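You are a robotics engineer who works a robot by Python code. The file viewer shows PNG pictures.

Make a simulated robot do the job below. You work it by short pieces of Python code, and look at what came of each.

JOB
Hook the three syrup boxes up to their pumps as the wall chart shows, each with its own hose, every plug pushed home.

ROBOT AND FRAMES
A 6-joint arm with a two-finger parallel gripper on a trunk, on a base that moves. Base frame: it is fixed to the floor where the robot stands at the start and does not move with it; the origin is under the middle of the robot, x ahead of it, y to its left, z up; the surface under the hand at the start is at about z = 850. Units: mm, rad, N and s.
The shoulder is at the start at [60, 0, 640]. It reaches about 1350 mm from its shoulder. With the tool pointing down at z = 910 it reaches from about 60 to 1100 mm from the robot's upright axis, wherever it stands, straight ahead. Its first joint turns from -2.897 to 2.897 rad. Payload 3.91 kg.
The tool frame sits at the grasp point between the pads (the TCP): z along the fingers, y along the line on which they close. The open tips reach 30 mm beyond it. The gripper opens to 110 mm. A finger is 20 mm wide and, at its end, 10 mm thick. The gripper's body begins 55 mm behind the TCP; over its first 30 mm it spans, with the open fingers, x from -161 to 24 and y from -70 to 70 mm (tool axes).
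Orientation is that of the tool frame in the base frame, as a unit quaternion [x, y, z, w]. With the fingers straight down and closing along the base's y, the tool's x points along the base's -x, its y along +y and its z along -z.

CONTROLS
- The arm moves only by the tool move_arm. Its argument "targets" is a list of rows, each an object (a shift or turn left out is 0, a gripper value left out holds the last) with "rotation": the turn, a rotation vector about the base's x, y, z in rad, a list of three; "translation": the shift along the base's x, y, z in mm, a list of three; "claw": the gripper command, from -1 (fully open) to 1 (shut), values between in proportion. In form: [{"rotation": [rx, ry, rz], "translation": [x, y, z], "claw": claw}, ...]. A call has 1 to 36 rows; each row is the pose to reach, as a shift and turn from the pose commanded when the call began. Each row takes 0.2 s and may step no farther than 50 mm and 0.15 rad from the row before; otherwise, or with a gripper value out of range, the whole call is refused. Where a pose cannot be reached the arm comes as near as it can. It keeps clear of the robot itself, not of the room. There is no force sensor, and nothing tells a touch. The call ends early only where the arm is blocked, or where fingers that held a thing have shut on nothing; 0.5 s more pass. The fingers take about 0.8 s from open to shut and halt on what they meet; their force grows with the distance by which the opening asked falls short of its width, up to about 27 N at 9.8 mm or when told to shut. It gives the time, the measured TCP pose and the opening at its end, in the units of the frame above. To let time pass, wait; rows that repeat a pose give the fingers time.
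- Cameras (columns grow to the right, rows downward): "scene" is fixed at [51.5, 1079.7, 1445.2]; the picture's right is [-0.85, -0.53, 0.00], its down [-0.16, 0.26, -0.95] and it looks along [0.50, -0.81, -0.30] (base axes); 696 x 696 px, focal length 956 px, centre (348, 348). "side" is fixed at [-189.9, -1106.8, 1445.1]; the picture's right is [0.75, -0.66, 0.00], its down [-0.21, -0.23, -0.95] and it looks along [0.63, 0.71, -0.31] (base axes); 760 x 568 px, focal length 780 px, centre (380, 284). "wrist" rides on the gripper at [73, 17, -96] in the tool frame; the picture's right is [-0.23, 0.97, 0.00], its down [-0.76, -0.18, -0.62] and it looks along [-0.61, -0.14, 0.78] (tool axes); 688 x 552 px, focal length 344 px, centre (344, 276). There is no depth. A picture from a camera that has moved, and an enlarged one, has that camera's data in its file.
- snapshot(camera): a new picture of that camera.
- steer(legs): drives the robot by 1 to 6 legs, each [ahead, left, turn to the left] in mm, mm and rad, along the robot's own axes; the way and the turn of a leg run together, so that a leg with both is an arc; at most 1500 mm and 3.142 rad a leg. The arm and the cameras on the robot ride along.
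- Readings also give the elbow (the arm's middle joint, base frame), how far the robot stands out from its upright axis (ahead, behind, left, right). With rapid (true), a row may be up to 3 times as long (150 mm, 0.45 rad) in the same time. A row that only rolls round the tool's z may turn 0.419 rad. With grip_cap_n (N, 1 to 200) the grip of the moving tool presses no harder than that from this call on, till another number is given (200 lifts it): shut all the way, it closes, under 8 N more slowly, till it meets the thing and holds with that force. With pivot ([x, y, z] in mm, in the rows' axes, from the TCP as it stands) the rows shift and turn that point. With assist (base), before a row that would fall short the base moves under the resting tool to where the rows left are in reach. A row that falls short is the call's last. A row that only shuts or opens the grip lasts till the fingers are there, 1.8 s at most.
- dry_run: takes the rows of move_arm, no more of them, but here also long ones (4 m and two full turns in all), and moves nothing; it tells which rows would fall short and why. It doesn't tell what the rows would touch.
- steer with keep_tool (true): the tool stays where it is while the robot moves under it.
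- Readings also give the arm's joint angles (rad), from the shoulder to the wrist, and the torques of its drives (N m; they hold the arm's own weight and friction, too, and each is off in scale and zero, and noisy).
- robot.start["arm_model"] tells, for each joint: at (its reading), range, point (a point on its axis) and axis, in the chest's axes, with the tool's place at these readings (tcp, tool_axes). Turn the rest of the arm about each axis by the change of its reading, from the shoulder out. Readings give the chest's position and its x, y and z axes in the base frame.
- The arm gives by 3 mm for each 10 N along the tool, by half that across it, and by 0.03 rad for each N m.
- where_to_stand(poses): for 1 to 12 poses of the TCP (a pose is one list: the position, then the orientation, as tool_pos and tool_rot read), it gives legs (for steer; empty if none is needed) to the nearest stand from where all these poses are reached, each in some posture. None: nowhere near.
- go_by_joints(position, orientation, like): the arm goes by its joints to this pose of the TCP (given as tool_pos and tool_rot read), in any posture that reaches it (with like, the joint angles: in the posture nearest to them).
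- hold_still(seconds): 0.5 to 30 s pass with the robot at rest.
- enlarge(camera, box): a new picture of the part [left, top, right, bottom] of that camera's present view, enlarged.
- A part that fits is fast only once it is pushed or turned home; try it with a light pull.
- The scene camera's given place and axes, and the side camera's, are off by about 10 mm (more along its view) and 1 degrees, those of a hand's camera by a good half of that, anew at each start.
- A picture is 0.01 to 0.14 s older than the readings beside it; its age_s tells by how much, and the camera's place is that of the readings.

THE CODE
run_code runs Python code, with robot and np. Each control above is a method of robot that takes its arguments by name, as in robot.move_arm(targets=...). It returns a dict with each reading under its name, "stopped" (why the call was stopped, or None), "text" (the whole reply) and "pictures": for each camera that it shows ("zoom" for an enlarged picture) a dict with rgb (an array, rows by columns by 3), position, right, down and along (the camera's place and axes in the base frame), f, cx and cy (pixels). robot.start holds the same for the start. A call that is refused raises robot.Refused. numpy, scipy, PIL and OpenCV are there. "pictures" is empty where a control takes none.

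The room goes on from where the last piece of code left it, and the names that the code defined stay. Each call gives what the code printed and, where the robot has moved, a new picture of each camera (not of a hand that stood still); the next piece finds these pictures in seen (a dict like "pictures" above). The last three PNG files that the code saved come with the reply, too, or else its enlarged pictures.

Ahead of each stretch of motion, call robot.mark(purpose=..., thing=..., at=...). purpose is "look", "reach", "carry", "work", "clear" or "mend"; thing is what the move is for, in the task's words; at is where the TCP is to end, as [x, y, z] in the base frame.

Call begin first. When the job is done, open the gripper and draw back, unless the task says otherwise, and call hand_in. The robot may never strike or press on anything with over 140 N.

Request:
begin()

```text
The code runs in /workdir/runs/start0.
clock: 0.0
tool_pos: [589.5, 62.4, 999.5]
tool_rot: [0.0, 1.0, 0.0, 0.0]
width: 109.7
joint angles: [-0.117, -0.106, 0.0, 1.813, 0.0, 1.433, 0.117]
joint torques: [-0.32, -18.55, 1.33, -21.69, -0.09, -0.06, -0.01]
elbow: [43.6, -2.3, 1232.4]
robot x, y, heading: [-3.4, 1.8, 0.001]
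stands out: [753.0, 305.0, 305.0, 305.0]
chest position: [62.0, 0.6, 639.2]
chest axes: [[1.0, 0.0, -0.0025], [0.0, 1.0, -0.0002], [0.0025, 0.0002, 1.0]]
at 0 s; pictures: scene, wrist, side
```

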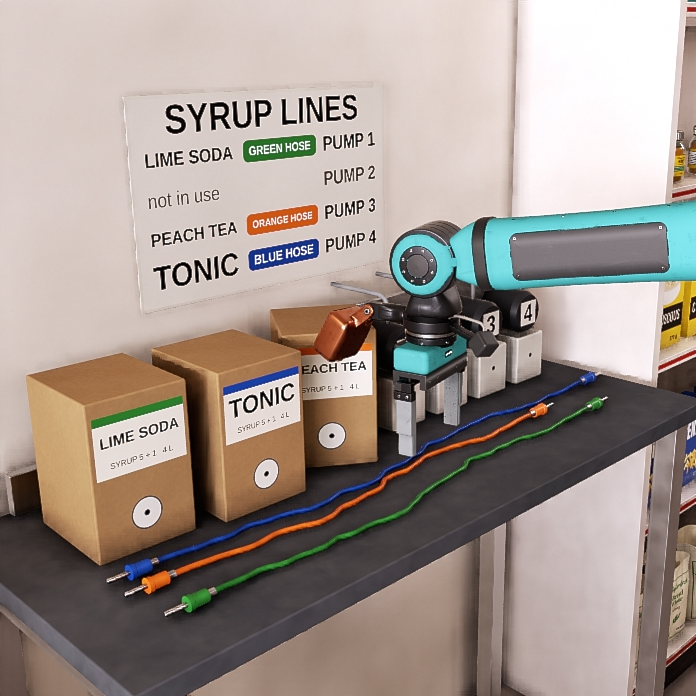

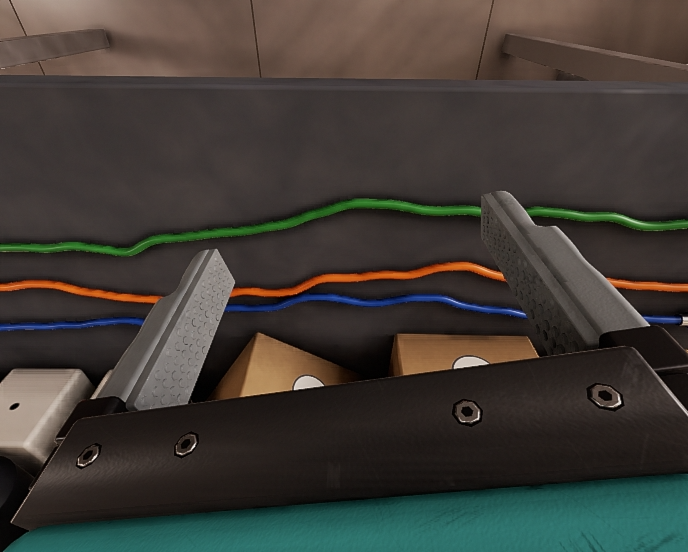

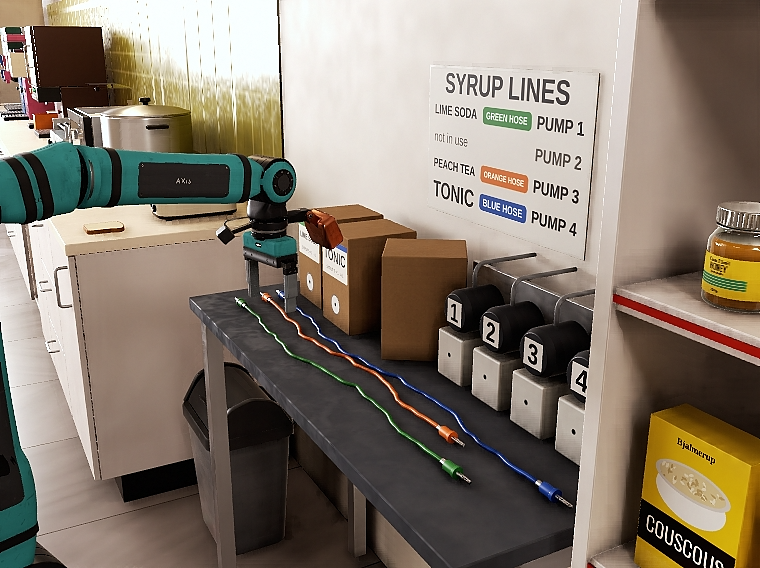

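```python
import json
from PIL import Image
for k,v in robot.start.items():
    if k=='pictures':
        for c,p in v.items():
            print(c,{a:b for a,b in p.items() if a!='rgb'})
    else: print(k,v)
Z={}
def zoom(cam,box,name=None):
    r=robot.enlarge(camera=cam,box=box)
    p=r['pictures']['zoom']
    if name:
        Z[name]=p
        Image.fromarray(p['rgb']).save(name+'.png')
    return p
p=zoom('scene',[90,490,250,650],'a')
print({a:b for a,b in p.items() if a!='rgb'},p['rgb'].shape)
p=zoom('scene',[480,310,640,470],'b')
p=zoom('side',[420,380,600,530],'c')
```

```text
stopped None
text clock: 0.0
tool_pos: [589.5, 62.4, 999.5]
tool_rot: [0.0, 1.0, 0.0, 0.0]
width: 109.7
joint angles: [-0.117, -0.106, 0.0, 1.813, 0.0, 1.433, 0.117]
joint torques: [-0.32, -18.55, 1.33, -21.69, -0.09, -0.06, -0.01]
elbow: [43.6, -2.3, 1232.4]
robot x, y, heading: [-3.4, 1.8, 0.001]
stands out: [753.0, 305.0, 305.0, 305.0]
chest position: [62.0, 0.6, 639.2]
chest axes: [[1.0, 0.0, -0.0025], [0.0, 1.0, -0.0002], [0.0025, 0.0002, 1.0]]
clock 0.0
tool_pos [589.5, 62.4, 999.5]
tool_rot [0.0, 1.0, 0.0, 0.0]
width 109.7
joint angles [-0.117, -0.106, 0.0, 1.813, 0.0, 1.433, 0.117]
joint torques [-0.32, -18.55, 1.33, -21.69, -0.09, -0.06, -0.01]
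elbow [43.6, -2.3, 1232.4]
robot x, y, heading [-3.4, 1.8, 0.001]
stands out [753.0, 305.0, 305.0, 305.0]
chest position [62.0, 0.6, 639.2]
chest axes [[1.0, 0.0, -0.0025], [0.0, 1.0, -0.0002], [0.0025, 0.0002, 1.0]]
scene {'position': array([  51.5, 1079.7, 1445.2]), 'right': array([-0.8479, -0.5301,  0.    ]), 'down': array([-0.1616,  0.2585, -0.9524]), 'along': array([ 0.5049, -0.8076, -0.3048]), 'f': 956.1, 'cx': 348.0, 'cy': 348.0, 'age_s': 0.035}
wrist {'position': array([ 518.3,   79.1, 1095.5]), 'right': array([ 2.277e-01,  9.737e-01, -7.000e-04]), 'down': array([ 0.7616, -0.1777,  0.6233]), 'along': array([ 0.6068, -0.1425, -0.782 ]), 'f': 344.3, 'cx': 344.0, 'cy': 276.0, 'age_s': 0.027}
side {'position': array([ -189.9, -1106.8,  1445.1]), 'right': array([ 0.7484, -0.6632,  0.    ]), 'down': array([-0.2059, -0.2323, -0.9506]), 'along': array([ 0.6304,  0.7115, -0.3104]), 'f': 780.3, 'cx': 380.0, 'cy': 284.0, 'age_s': 0.032}
arm_model {'at': [-0.11676, -0.10716, 0.0, 1.81392, 0.00035, 1.43274, 0.11676], 'range': [[-2.86234, 2.86234], [-1.46608, 2.05949], [0.0, 0.0], [0.03491, 2.56563], [-2.86234, 2.86234], [-2.00713, 2.00713], [-3.00197, 3.00197]], 'point': [[-1.2, -0.1, -149.3], [-1.6, -0.1, 0.7], [-20.9, -2.4, 177.4], [-20.4, -2.3, 595.0], [158.1, 18.7, 617.5], [524.4, 61.6, 567.9], [524.7, 61.7, 497.9]], 'axis': [[0.0025, 0.0002, -1.0], [-0.1165, 0.9932, -0.0001], [0.0, 0.0, 0.0], [-0.1165, 0.9932, -0.0001], [0.9844, 0.1154, -0.1331], [-0.1164, 0.9932, 0.0002], [0.0044, 0.0008, -1.0]], 'slides': [False, False, False, False, False, False, False], 'tcp': [525.3, 61.8, 362.9], 'tool_axes': [[-1.0, 0.0001, -0.0044], [0.0001, 1.0, 0.0008], [0.0044, 0.0008, -1.0]]}
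{'position': array([  51.5, 1079.7, 1445.2]), 'right': array([-0.8479, -0.5301,  0.    ]), 'down': array([-0.1616,  0.2585, -0.9524]), 'along': array([ 0.5049, -0.8076, -0.3048]), 'f': 4159.1, 'cx': 1122.3, 'cy': -617.7, 'age_s': 0.035} (696, 696, 3)
at 0 s; pictures: a.png, b.png, c.png
```

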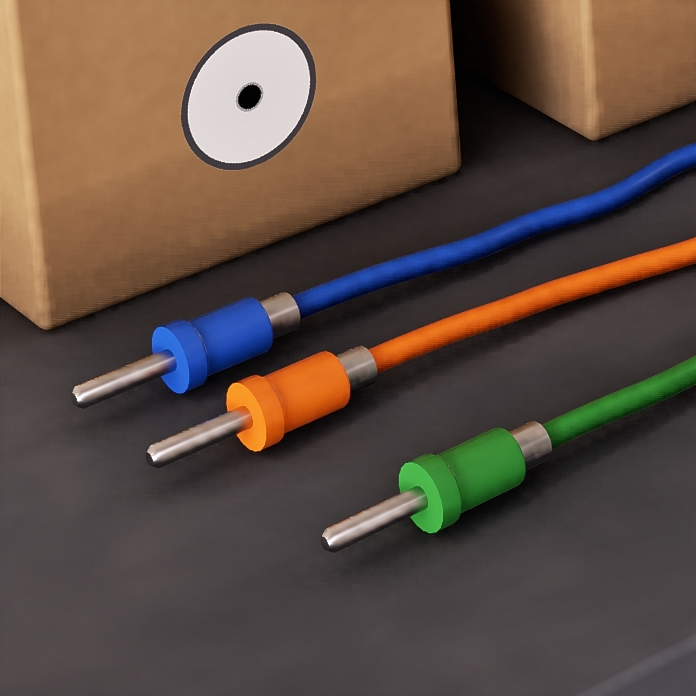

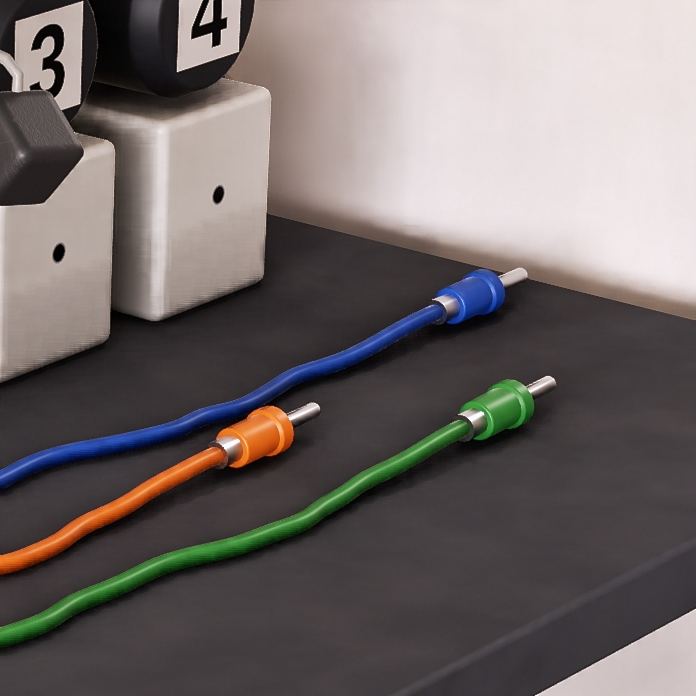

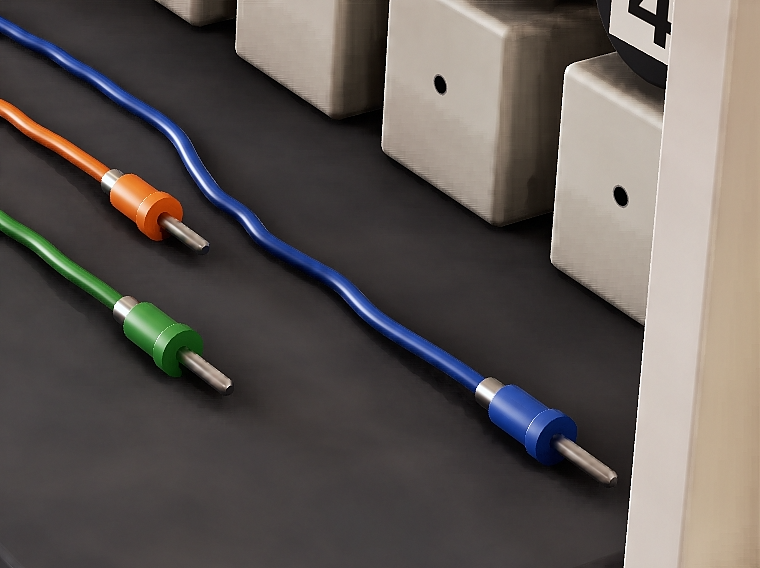

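```python
S0=robot.start['pictures']
p=zoom('scene',[10,330,260,580],'d')
p=zoom('scene',[190,290,440,540],'e')
p=zoom('scene',[350,250,570,470],'f')
```

```text
at 0 s; pictures: d.png, e.png, f.png
```

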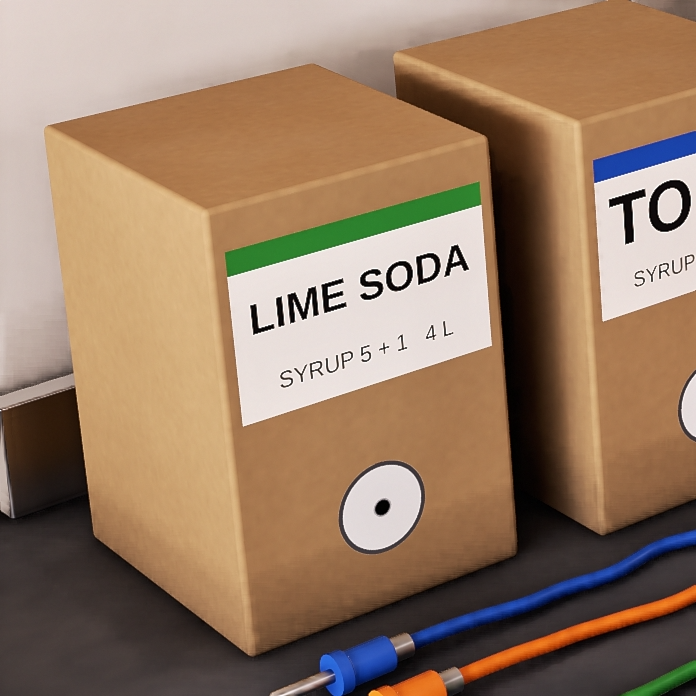

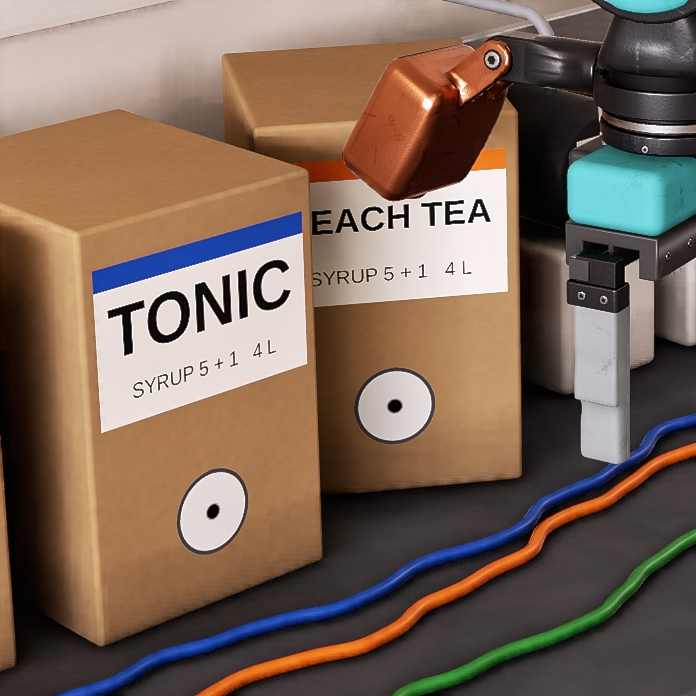

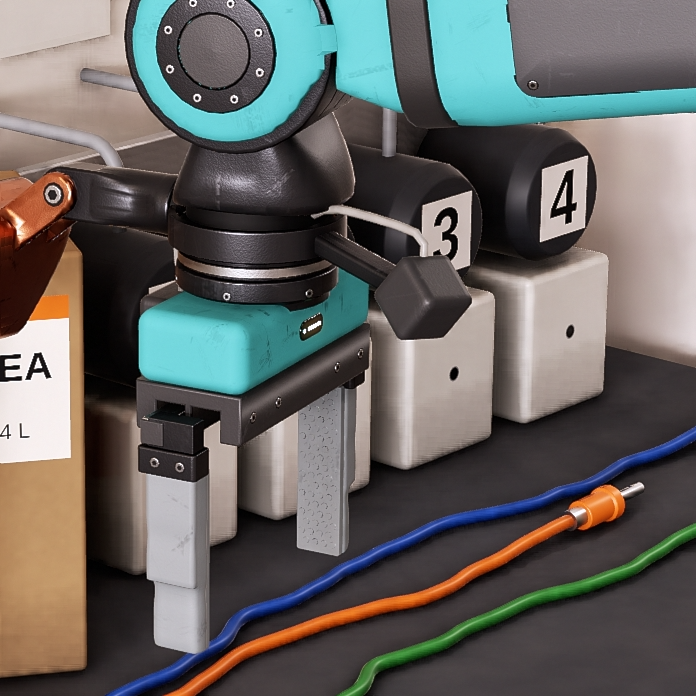

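```python
p=zoom('side',[180,210,380,360],'g')
p=zoom('side',[290,190,530,370],'h')
p=zoom('side',[410,270,670,465],'i')
```

```text
at 0 s; pictures: g.png, h.png, i.png
```

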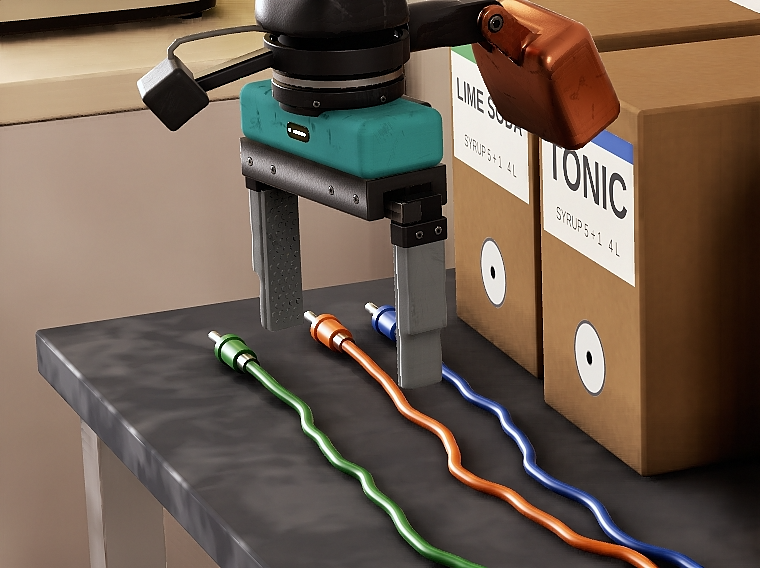

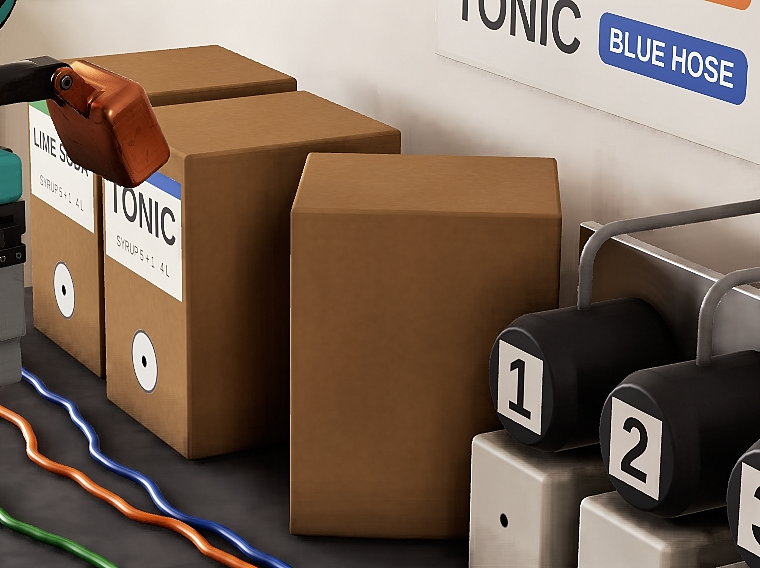

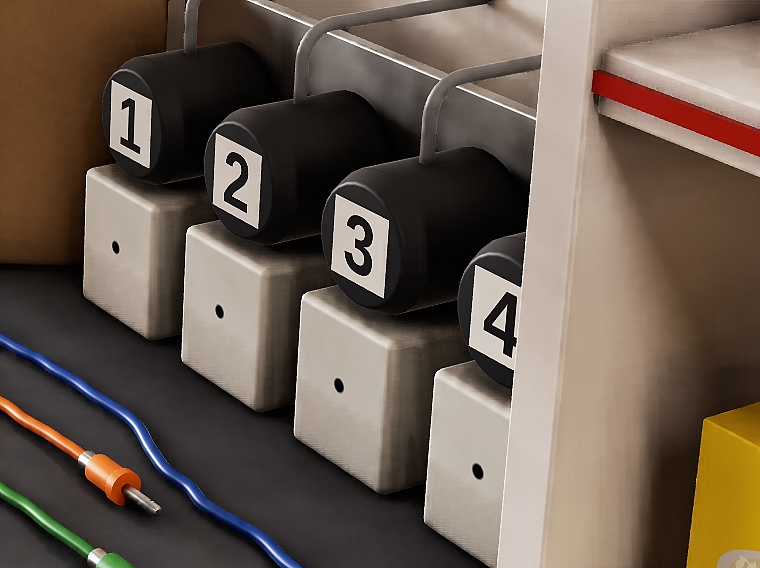

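```python
p=zoom('scene',[300,270,420,390],'j')
p=zoom('scene',[385,300,505,420],'k')
p=zoom('scene',[370,350,490,470],'l')
```

```text
at 0 s; pictures: j.png, k.png, l.png
```

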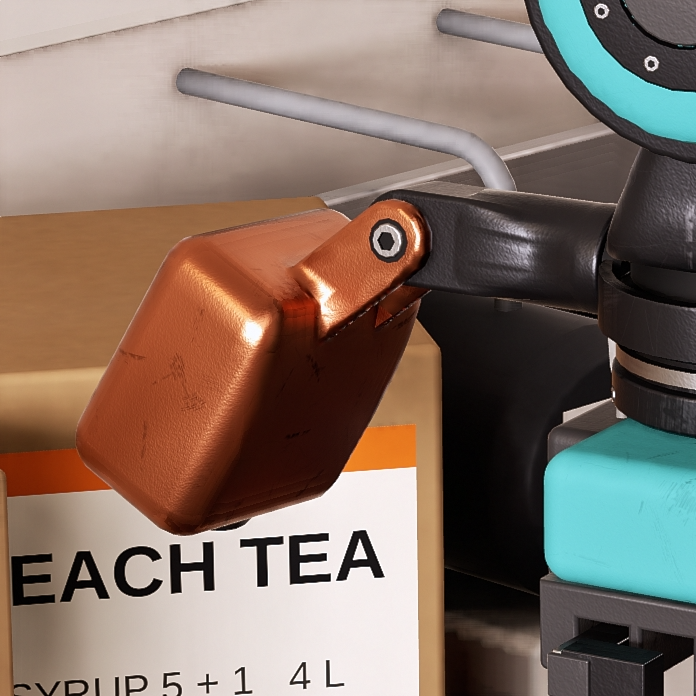

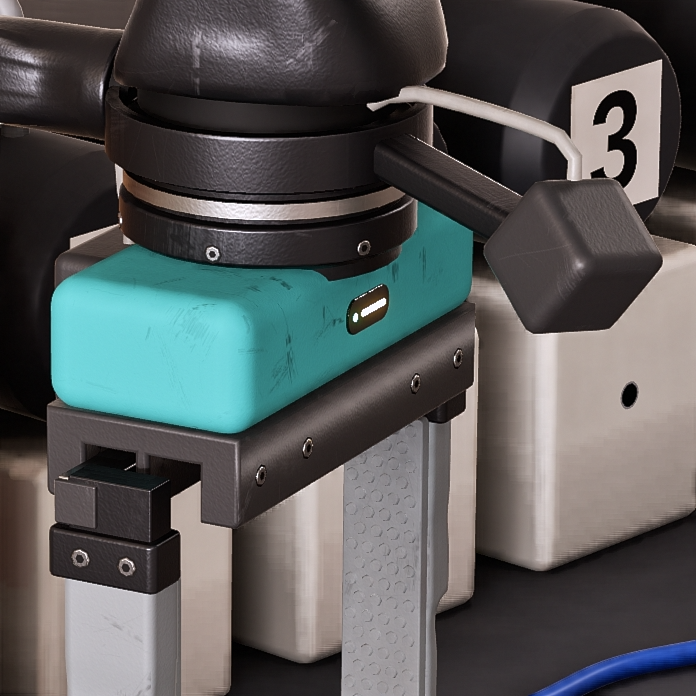

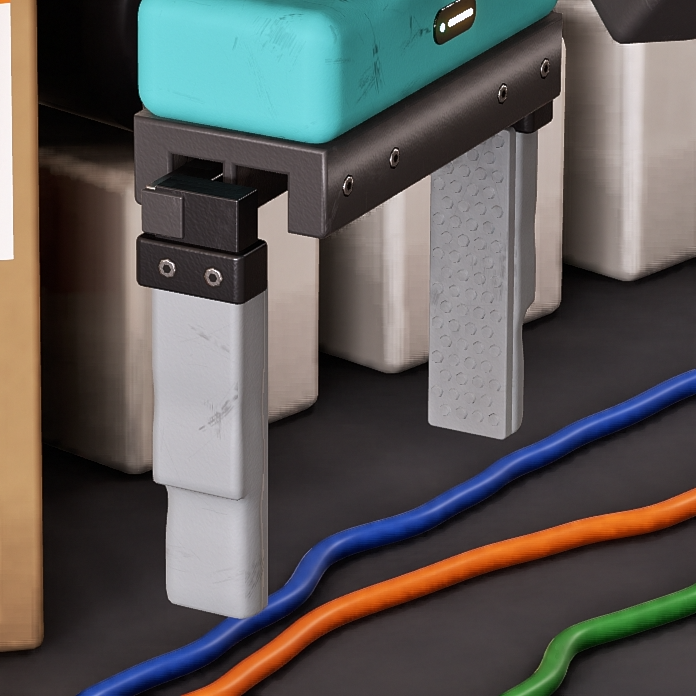

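```python
p=zoom('side',[205,195,355,307],'m')
p=zoom('side',[280,190,380,265],'n')
p=zoom('side',[205,210,325,300],'o')
```

```text
at 0 s; pictures: m.png, n.png, o.png
```

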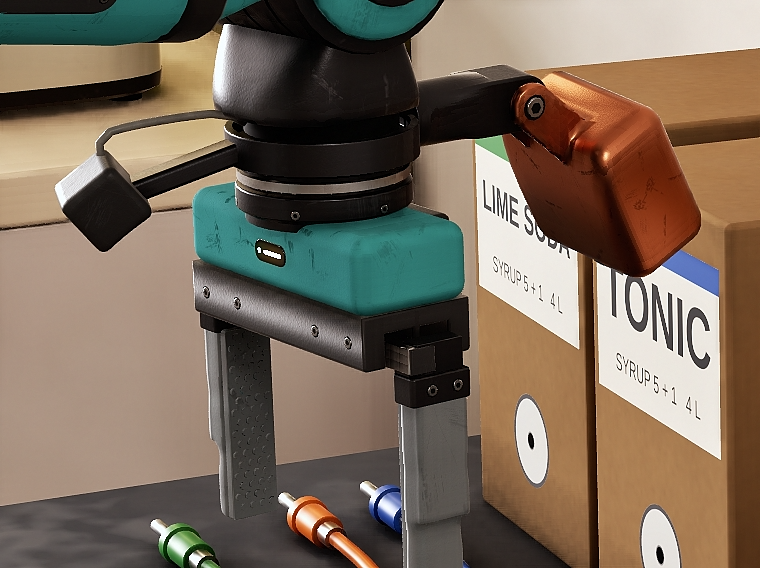

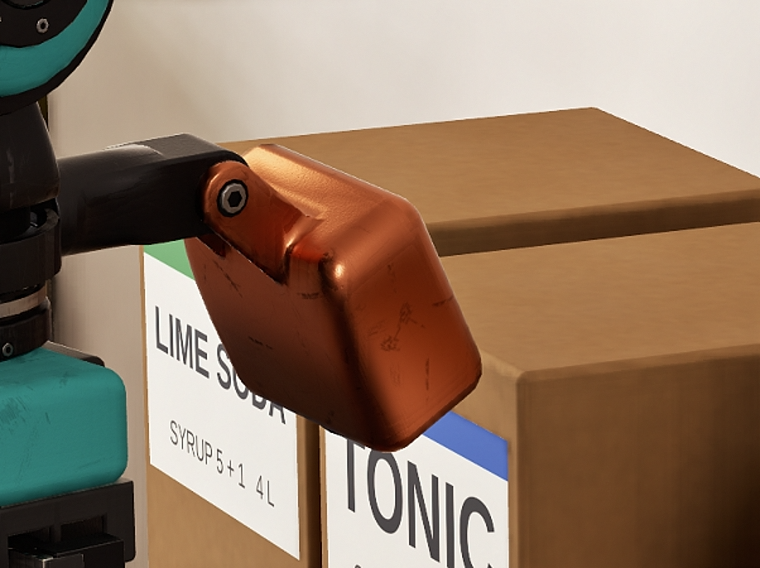

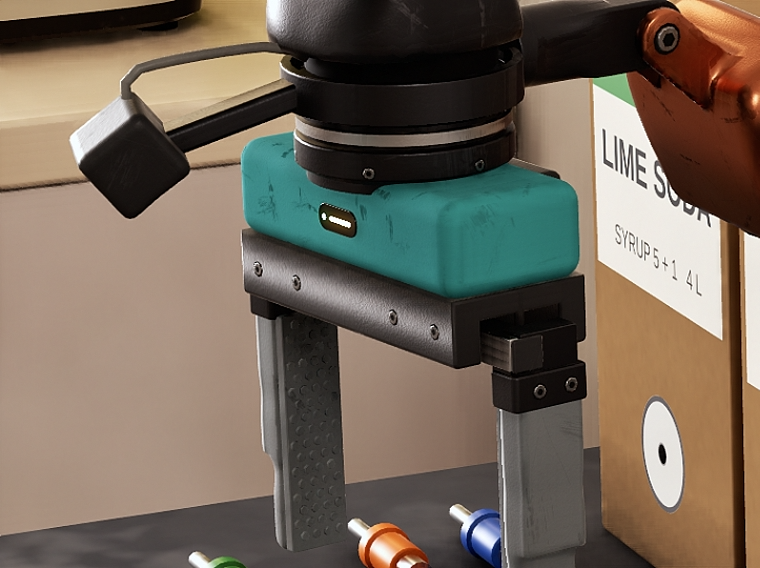

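```python
p=zoom('scene',[110,60,400,350],'p')
p=zoom('side',[380,55,670,272],'q')
p=zoom('wrist',[0,230,344,506],'r')
```

```text
at 0 s; pictures: p.png, q.png, r.png
```

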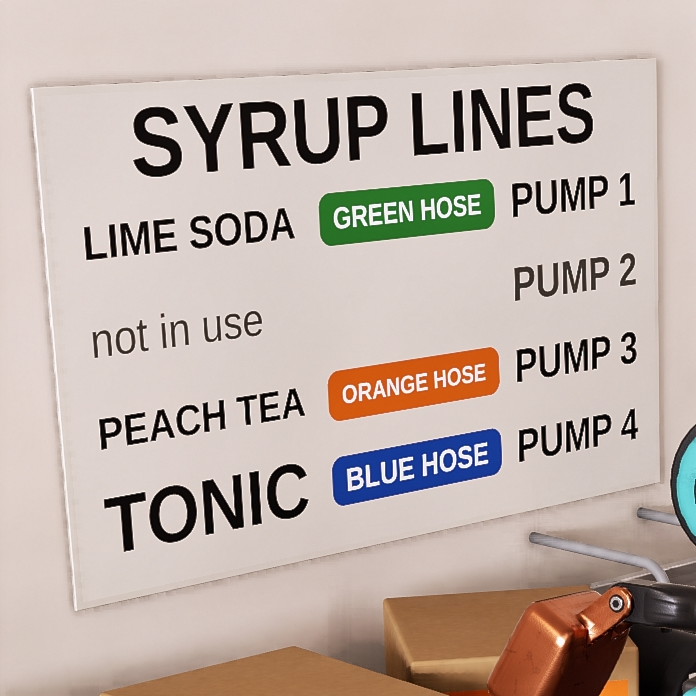

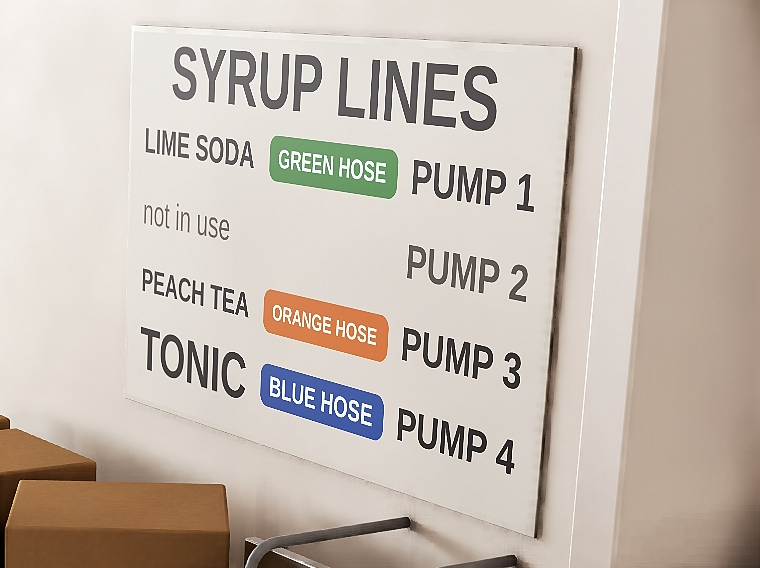

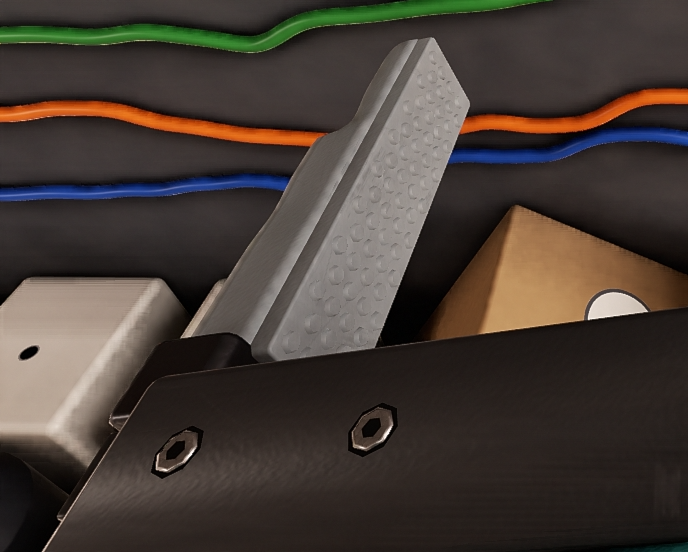

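```python
p=zoom('wrist',[344,170,688,446],'s')
p=zoom('wrist',[190,280,400,448],'t')
p=zoom('side',[220,270,330,352],'u')
```

```text
at 0 s; pictures: s.png, t.png, u.png
```

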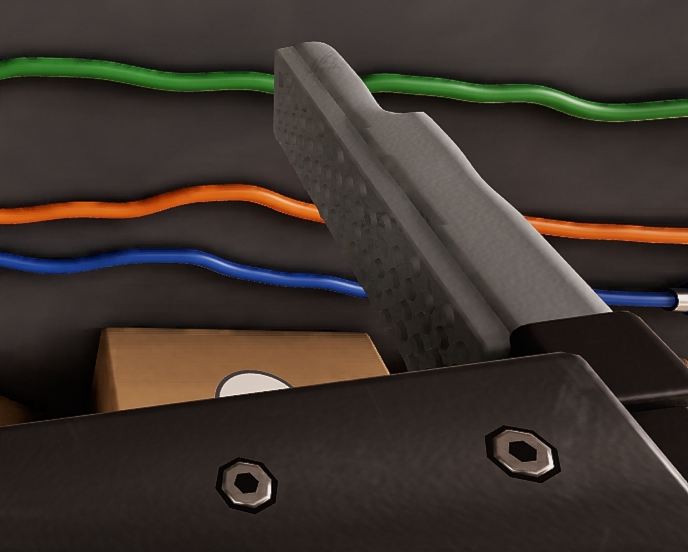

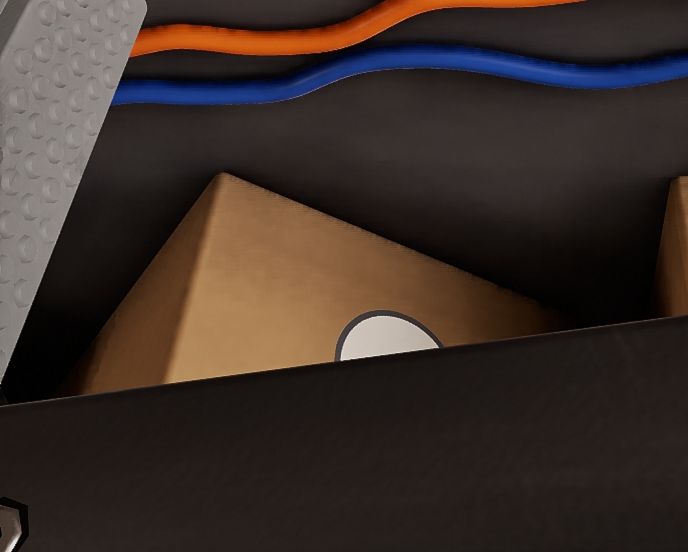

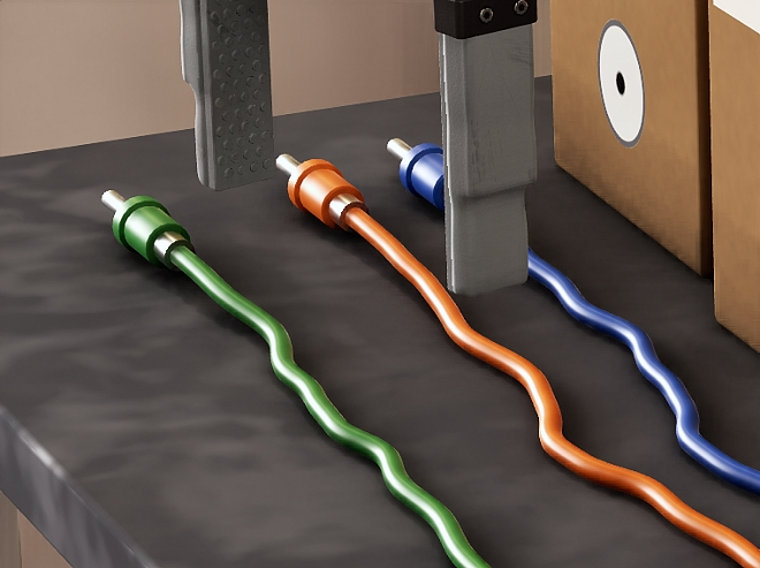

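```python
from scipy.spatial.transform import Rotation as Rot
from scipy.optimize import least_squares
np.set_printoptions(precision=2,suppress=True,linewidth=160)
cur={'p':np.array(robot.start['tool_pos']),'R':Rot.from_quat(robot.start['tool_rot']).as_matrix()}
camof=dict(a='scene',b='scene',c='side',d='scene',e='scene',f='scene',g='side',h='side',i='side',j='scene',k='scene',l='scene',m='side',n='side',o='side',p='scene',q='side',r='wrist',s='wrist',t='wrist',u='side')
for k in Z: Z[k]=dict(Z[k]); Z[k]['cam']=camof[k]; Z[k]['tp']=cur['p'].copy(); Z[k]['tR']=cur['R'].copy()
for c in S0:
    Z[c+'0']=dict(S0[c]); Z[c+'0'].update(cam=c,tp=cur['p'].copy(),tR=cur['R'].copy())
def zoom(cam,box,name,save=True):
    r=robot.enlarge(camera=cam,box=[int(round(b)) for b in box])
    p=dict(r['pictures']['zoom']); p.update(cam=cam,tp=cur['p'].copy(),tR=cur['R'].copy())
    Z[name]=p
    if save: Image.fromarray(p['rgb']).save(name+'.png')
    return p
CAL={'scene':np.zeros(6),'side':np.zeros(6),'wrist':np.zeros(6)}
def campose(p,cal=None):
    c=(cal or CAL)[p['cam']]
    if 'R0' not in p:
        R0=np.array([p['right'],p['down'],p['along']]).T
        U,_,Vt=np.linalg.svd(R0); p['R0']=U@Vt
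    R0=p['R0']
    return np.array(p['position'])+R0@c[:3], R0@Rot.from_rotvec(c[3:]).as_matrix()
def proj(p,X,cal=None):
    if isinstance(p,str): p=Z[p]
    C,R=campose(p,cal); Y=(np.asarray(X,float)-C)@R
    return np.stack([p['cx']+p['f']*Y[...,0]/Y[...,2],p['cy']+p['f']*Y[...,1]/Y[...,2]],-1)
def ray(p,uv,cal=None):
    if isinstance(p,str): p=Z[p]
    C,R=campose(p,cal); d=R@np.array([(uv[0]-p['cx'])/p['f'],(uv[1]-p['cy'])/p['f'],1]); return C,d/np.linalg.norm(d)
def tri(obs):
    A=np.zeros((3,3));b=np.zeros(3)
    for n,uv in obs:
        C,d=ray(n,uv);M=np.eye(3)-np.outer(d,d);A+=M;b+=M@C
    return np.linalg.solve(A,b)
def onplane(n,uv,P0,N=(0,0,1)):
    C,d=ray(n,uv);N=np.array(N,float)
    if np.isscalar(P0): P0=np.array([0,0,P0])
    return C+d*((P0-C)@N)/(d@N)
OBS={
'T_s1':[('k',(261,475)),('o',(258,269)),('s',(522,453))],
'T_s2':[('k',(307,448)),('o',(296,283)),('s',(246,484))],
'T_s3':[('k',(416,383)),('o',(392,317)),('r',(372,429))],
'T_s4':[('k',(458,358)),('o',(434,331)),('r',(177,451))],
'T_fmp':[('r',(431,37)),('l',(504,439))],
'T_fmm':[('r',(471,105)),('l',(428,425))],
'T_fpp':[('s',(275,48)),('o',(291,551)),('u',(214,190))],
'T_fpm':[('s',(274,131)),('o',(346,540)),('u',(275,178))],
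'lime':[('a',(249.5,96)),('o',(662,453.5)),('u',(620,83))],
'tonic':[('e',(212.5,511.5)),('g',(589,358))],
'p3':[('b',(58.5,252.5)),('k',(629,394.5)),('c',(440,84.5))],
'p4':[('b',(218.5,194.5)),('c',(620.5,196))],
'p2':[('i',(219.5,311.5)),('r',(29,352.5))],
'cTL':[('p',(33,87)),('q',(133,26))],'cTR':[('p',(656,58)),('q',(575,47))],'cBR':[('p',(660,482)),('q',(535,537))],'cBL':[('p',(78,610)),('q',(126,397))],
'tFRB':[('e',(322,556)),('h',(190,460)),('g',(643,476)),('s',(104,328))],
'tFLB':[('e',(104,646)),('g',(545,402)),('s',(367,334))],
'tFRT':[('e',(308,168)),('h',(186,155))],
'tBLT':[('d',(394,52)),('h',(302,90))],'tBRT':[('e',(119,109)),('h',(401,130))],
'pFRB':[('e',(522,478)),('h',(290,534)),('t',(222,172))],
'pFRT':[('h',(291,209)),('e',(517,108))],'pBLT':[('e',(222,54)),('h',(556,158))],'pFLT':[('e',(254,127)),('h',(308,153))],'pBRT':[('h',(561,218)),('e',(458,39))],
'lBLT':[('d',(45,126)),('h',(219,45))],'lBRT':[('d',(314,64)),('h',(297,79))],
'lFLB':[('d',(251,657)),('g',(457,314))],'lFRB':[('d',(517,553)),('g',(540,378))],
'lLbl':[('d',(243.5,426)),('m',(479,285))],'lLbr':[('d',(492,345)),('m',(579,349))],
'tLbl':[('e',(102,433)),('m',(599,381))],'tLbr':[('e',(307,364)),('m',(721,460))],'tLtr':[('e',(302,211)),('n',(508,439))],
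'gLtip':[('a',(327,543)),('u',(106,196))],'oLtip':[('a',(152,459)),('u',(281,160))],'bLtip':[('a',(79,398)),('u',(392,144))],
'gRtip':[('b',(552,381)),('c',(228,388))],'oRtip':[('b',(316,408)),('c',(205,248))],'bRtip':[('b',(524,273)),('c',(613,481))],
}
def cons(P):
    r=[]
    for n,t in dict(T_fmp=(10,-54.85,30),T_fmm=(-10,-54.85,30),T_fpp=(10,54.85,30),T_fpm=(-10,54.85,30)).items(): r+=list((P[n]-t)/0.5)
    def same(ns,ax,s):
        v=np.array([P[n][ax] for n in ns]); return list((v-v.mean())/s)
    r+=same(['T_s1','T_s2','T_s3','T_s4'],0,.1)+same(['T_s1','T_s2','T_s3','T_s4'],2,.1)
    r+=[(P['T_s1'][1]+P['T_s4'][1])/.1,(P['T_s2'][1]+P['T_s3'][1])/.1]
    r+=same(['tFRB','tFLB','pFRB','lFLB','lFRB'],2,1)+same(['tFRT','tBLT','tBRT','pFRT','pBLT','pFLT','pBRT','lBLT','lBRT'],2,1)
    r+=same(['p2','p3','p4'],2,.2)+same(['lime','tonic'],2,.3)+same(['cTL','cTR'],2,1)+same(['cBL','cBR'],2,1)
    r+=same(['gLtip','oLtip','bLtip','gRtip','oRtip','bRtip'],2,1.5)
    for ax in (0,1): r+=same(['cTL','cBL'],ax,1)+same(['cTR','cBR'],ax,1)
    return r
def sig(n,pn):
    p=Z[pn]
    s=1.5
    if n[1:] in('FRB','FLB','FRT','FLT','BLT','BRT') or 'tip' in n: s=3.0
    return s
def BA(verbose=True):
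    global CAL,PT
    names=list(OBS)
    x0=[CAL['scene'],CAL['side'],CAL['wrist']]
    for n in names:
        if n in PT: X=PT[n]
        else:
            X=tri(OBS[n])
            if n.startswith('T_'):
                p=Z[OBS[n][0][0]]; X=p['tR'].T@(X-p['tp'])
        x0.append(X)
    x0=np.concatenate(x0)
    def un(x): return {'scene':x[:6],'side':x[6:12],'wrist':x[12:18]},{n:x[18+3*i:21+3*i] for i,n in enumerate(names)}
    def res(x,det=False):
        cal,P=un(x);r=[];D={}
        cp={}
        for n in names:
            for pn,uv in OBS[n]:
                p=Z[pn];X=P[n]
                if n.startswith('T_'): X=p['tp']+p['tR']@X
                if pn not in cp: cp[pn]=campose(p,cal)
                C,R=cp[pn];Y=(X-C)@R
                e=np.array([p['cx']+p['f']*Y[0]/Y[2]-uv[0],p['cy']+p['f']*Y[1]/Y[2]-uv[1]])
                r+=list(e/sig(n,pn));D.setdefault(n,[]).append((pn,e.round(1).tolist()))
        for c in cal:
            s=[10,10,15,.0175,.0175,.0175] if c!='wrist' else [5,5,7,.01,.01,.01]
            r+=list(cal[c]/s)
        r+=cons(P)
        return D if det else np.array(r)
    s=least_squares(res,x0,loss='soft_l1',f_scale=2,x_scale='jac')
    CAL,PT=un(s.x)
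    print('cost',s.cost); 
    for c in CAL: print(c,CAL[c][:3],np.degrees(CAL[c][3:]))
    if verbose:
        D=res(s.x,True)
        for n in names: print(n,PT[n],D[n])
PT={}
BA()
```

```text
cost 10.897620427594402
scene [ 2.56  4.53 19.61] [ 0.82 -1.09  0.8 ]
side [ 1.6   3.24 12.78] [0.76 0.33 0.04]
wrist [-0.55 -6.89 -1.35] [ 0.06 -0.21 -0.12]
T_s1 [ 22.69  45.36 -62.99] [('k', [0.2, 0.5]), ('o', [-0.4, -0.2]), ('s', [-0.0, -0.2])]
T_s2 [ 22.7   24.92 -62.95] [('k', [0.6, -0.1]), ('o', [-0.1, -0.4]), ('s', [-0.0, 0.2])]
T_s3 [ 22.71 -24.91 -62.97] [('k', [-0.6, 0.4]), ('o', [0.6, -0.1]), ('r', [-0.3, -0.0])]
T_s4 [ 22.71 -45.37 -62.97] [('k', [-0.5, 0.2]), ('o', [-0.3, 0.6]), ('r', [-0.0, 0.3])]
T_fmp [  9.67 -55.19  29.84] [('r', [1.2, -0.4]), ('l', [1.0, -0.3])]
T_fmm [ -9.9  -55.05  30.11] [('r', [0.4, -0.7]), ('l', [-0.5, -0.8])]
T_fpp [ 9.95 54.97 29.66] [('s', [0.1, -0.5]), ('o', [0.6, 0.5]), ('u', [0.2, 0.0])]
T_fpm [-9.76 55.1  30.33] [('s', [-0.6, 0.7]), ('o', [0.5, 0.0]), ('u', [-0.8, -0.6])]
lime [856.47 302.57 901.24] [('a', [0.2, 0.6]), ('o', [0.3, -0.0]), ('u', [0.0, -0.3])]
tonic [799.03 136.33 901.15] [('e', [0.2, -0.0]), ('g', [0.0, -0.6])]
p3 [ 725.26 -429.21  901.06] [('b', [0.1, 0.1]), ('k', [0.1, 0.3]), ('c', [0.2, -0.3])]
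p4 [ 699.48 -534.93  901.06] [('b', [-0.0, 0.1]), ('c', [0.0, 0.1])]
p2 [ 750.49 -323.63  901.04] [('i', [-0.3, 0.1]), ('r', [-0.1, 0.5])]
cTL [1040.46  103.15 1389.62] [('p', [0.2, 0.4]), ('q', [0.1, -0.8])]
cTR [ 922.01 -385.14 1389.76] [('p', [0.1, -0.1]), ('q', [0.0, 0.2])]
cBR [ 921.88 -385.25 1084.55] [('p', [-0.3, -0.5]), ('q', [-0.1, 0.5])]
cBL [1040.31  102.91 1084.49] [('p', [-0.3, -0.3]), ('q', [-0.2, 0.4])]
tFRB [783.02  69.75 853.32] [('e', [0.5, 1.7]), ('h', [-0.5, -0.6]), ('g', [0.7, -0.4]), ('s', [-0.3, 0.6])]
tFLB [816.81 200.89 853.27] [('e', [-0.2, -0.2]), ('g', [0.1, -0.4]), ('s', [-0.2, -0.6])]
tFRT [ 783.42   69.99 1058.81] [('e', [-0.0, 0.9]), ('h', [0.3, 0.7])]
tBLT [ 967.08  163.02 1058.64] [('d', [0.0, 0.6]), ('h', [0.2, 0.1])]
tBRT [ 933.94   29.71 1058.46] [('e', [-0.1, -0.5]), ('h', [-0.2, 0.5])]
pFRB [748.52 -67.18 853.16] [('e', [-0.8, -0.8]), ('h', [-0.3, -0.2]), ('t', [-0.3, -0.4])]
pFRT [ 748.92  -68.   1058.76] [('h', [0.7, -0.7]), ('e', [0.4, 2.1])]
pBLT [ 955.75  -88.   1058.39] [('e', [0.0, -0.3]), ('h', [-0.1, -0.2])]
pFLT [ 848.23   26.13 1058.66] [('e', [0.3, 1.7]), ('h', [0.6, -1.0])]
pBRT [ 856.99 -181.45 1058.03] [('h', [0.2, -2.6]), ('e', [0.6, 0.0])]
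lBLT [1027.24  324.94 1058.33] [('d', [-0.1, -0.6]), ('h', [-0.3, -0.0])]
lBRT [ 990.04  194.36 1058.27] [('d', [-0.1, -1.0]), ('h', [-0.4, -0.0])]
lFLB [875.88 368.47 853.33] [('d', [-0.3, -0.4]), ('g', [-0.3, 0.9])]
lFRB [840.4  236.23 853.23] [('d', [-0.1, -0.2]), ('g', [-0.1, 0.1])]
lLbl [872.84 361.86 960.5 ] [('d', [0.1, 0.2]), ('m', [0.1, -0.2])]
lLbr [840.12 242.93 960.61] [('d', [-0.0, -0.0]), ('m', [-0.0, 0.0])]
tLbl [814.49 195.87 960.8 ] [('e', [-0.4, -0.9]), ('m', [-0.3, 0.8])]
tLbr [783.63  76.21 960.13] [('e', [-0.0, -0.1]), ('m', [-0.0, 0.1])]
tLtr [ 783.61   76.09 1039.67] [('e', [-0.4, -1.1]), ('n', [-0.2, 0.6])]
gLtip [723.86 416.39 862.06] [('a', [0.1, 0.1]), ('u', [0.1, -0.1])]
oLtip [790.3  410.63 861.87] [('a', [-0.1, -0.2]), ('u', [-0.1, 0.1])]
bLtip [828.76 399.25 862.1 ] [('a', [-0.1, -0.1]), ('u', [-0.1, 0.4])]
gRtip [ 535.74 -484.46  862.03] [('b', [0.0, 0.1]), ('c', [0.0, -0.0])]
oRtip [ 605.47 -409.82  861.87] [('b', [-0.1, -0.3]), ('c', [-0.1, 0.1])]
bRtip [ 590.02 -611.42  861.83] [('b', [-0.1, -0.4]), ('c', [-0.1, 0.1])]
at 0 s; pictures: none, as the robot has not moved
```

```python
def zat(cam,X,name,w=None,save=True):
    base=Z[cam+'0'] if cam!='wrist' else Z['wnow']
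    uv=proj(base,X)
    H,W=base['rgb'].shape[:2]
    w=w or W/6; h=w*H/W
    l=min(max(uv[0]-w/2,0),W-w); t=min(max(uv[1]-h/2,0),H-h)
    return zoom(cam,[l,t,l+w,t+h],name,save)
zoom('scene',[102,520,222,640],'A1')
zoom('scene',[510,335,626,451],'A2')
zoom('side',[410,400,537,495],'A3')
```

```text
at 0 s; pictures: A1.png, A2.png, A3.png
```

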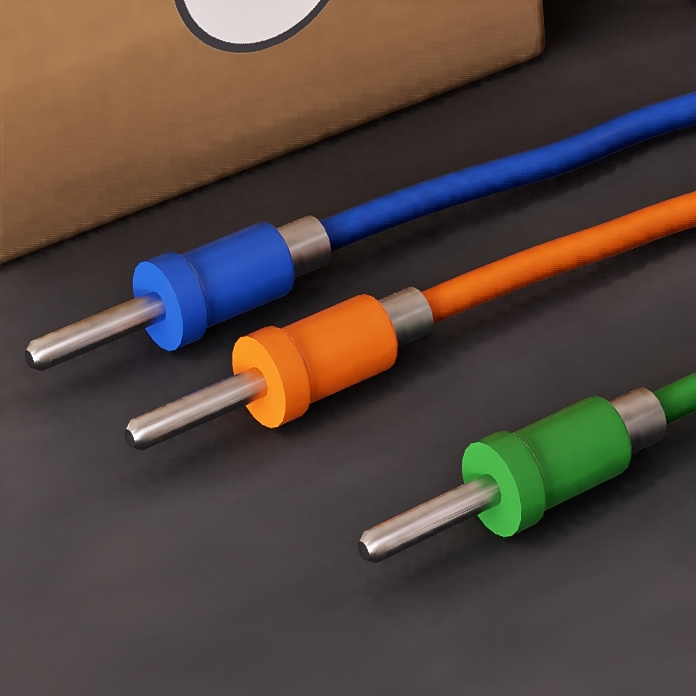

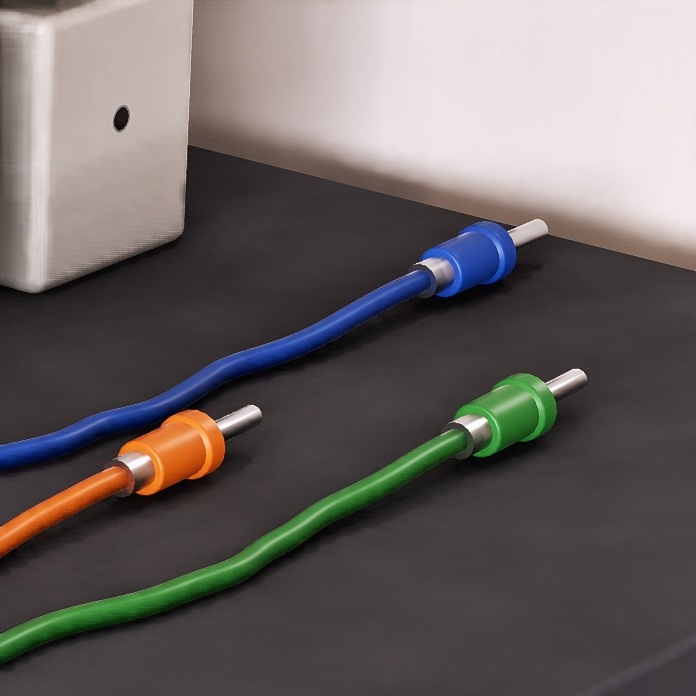

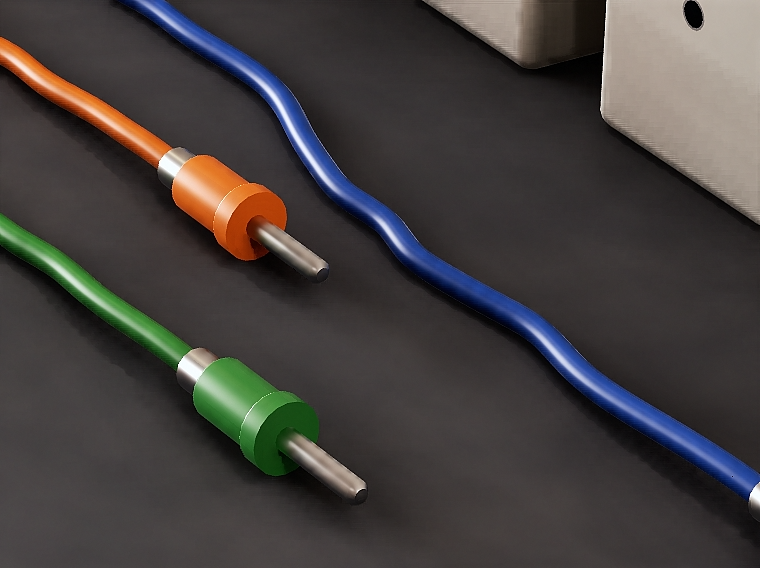

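```python
import cv2
for uv in [(364,551),(491,490),(608,434),(651,412)]: print(onplane('A1',uv,862))
a=onplane('A1',(364,551),862);b=onplane('A1',(491,490),862);c=onplane('A1',(608,434),862);d=onplane('A1',(651,412),862)
print(np.linalg.norm(a-b),np.linalg.norm(c-b),np.linalg.norm(d-b))
C,_=campose(Z['A1']);print('mm/px',((b-C)@campose(Z['A1'])[1][:,2])/Z['A1']['f'])
def unit(v): v=np.array(v,float); return v/np.linalg.norm(v)
def circ(c,ax,r,n=48):
    ax=unit(ax);u=unit(np.cross(ax,[0,0,1.]) if abs(ax[2])<.9 else np.cross(ax,[1.,0,0]));v=np.cross(ax,u);t=np.linspace(0,2*np.pi,n)
    return c+r*(np.outer(np.cos(t),u)+np.outer(np.sin(t),v))
PLUG=[(35,2.4,33,4),(33,4,0,4),(0,12,-7,12),(-7,10,-34,10),(-34,6.5,-46,6.5)]
def drawplug(im,pn,F,ax,col=(255,255,0)):
    for s0,r0,s1,r1 in PLUG:
        pts=proj(pn,np.vstack([circ(F+s0*ax,ax,r0),circ(F+s1*ax,ax,r1)]))
        h=cv2.convexHull(((pts-.5)*16).astype(np.int32))
        cv2.polylines(im,[h],True,col,1,cv2.LINE_AA,4)
PL={}
for n,(t,f,r) in dict(gL=[(364,551),(491,490),(651,412)],oL=[(130,438),(258,381),(420,311)],bL=[(30,359),(158,305),(318,239)]).items():
    t,f,r=[onplane('A1',q,862) for q in (t,f,r)]
    PL[n]=(f,unit(t-r))
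for n,(t,f,r) in dict(gR=[(228,388),(184,354),(124,308)],oR=[(205,248),(166,221),(111,181)],bR=[(613,481),(557,440),(486,390)]).items():
    t,f,r=[onplane('c',q,862) for q in (t,f,r)]
    PL[n]=(f,unit(t-r))
for n in PL: print(n,PL[n],np.degrees(np.arctan2(PL[n][1][1],PL[n][1][0])))
for pn in ['A1','A2','c']:
    im=Z[pn]['rgb'].copy()
    for n in PL: drawplug(im,pn,*PL[n])
    Image.fromarray(im).save('ov_'+pn+'.png')
```

```text
[724.15 416.75 862.  ]
[717.88 388.76 862.  ]
[711.85 362.1  862.  ]
[709.92 351.67 862.  ]
28.681159272764734 27.337119374557574 37.9388386723882
mm/px 0.18975438784799625
gL (array([717.88, 388.76, 862.  ]), array([0.21, 0.98, 0.  ])) 77.66702800663892
oL (array([784.1 , 382.95, 862.  ]), array([0.23, 0.97, 0.  ])) 76.46546257472998
bL (array([822.35, 372.08, 862.  ]), array([0.24, 0.97, 0.  ])) 76.03659175536238
gR (array([ 541.04, -458.07,  862.  ]), array([-0.19, -0.98,  0.  ])) -101.17653696922132
oR (array([ 610.  , -384.76,  862.  ]), array([-0.19, -0.98, -0.  ])) -101.18839949700767
bR (array([ 596.42, -583.71,  862.  ]), array([-0.22, -0.98,  0.  ])) -102.49632610384208
at 0 s; pictures: ov_A1.png, ov_A2.png, ov_c.png
```

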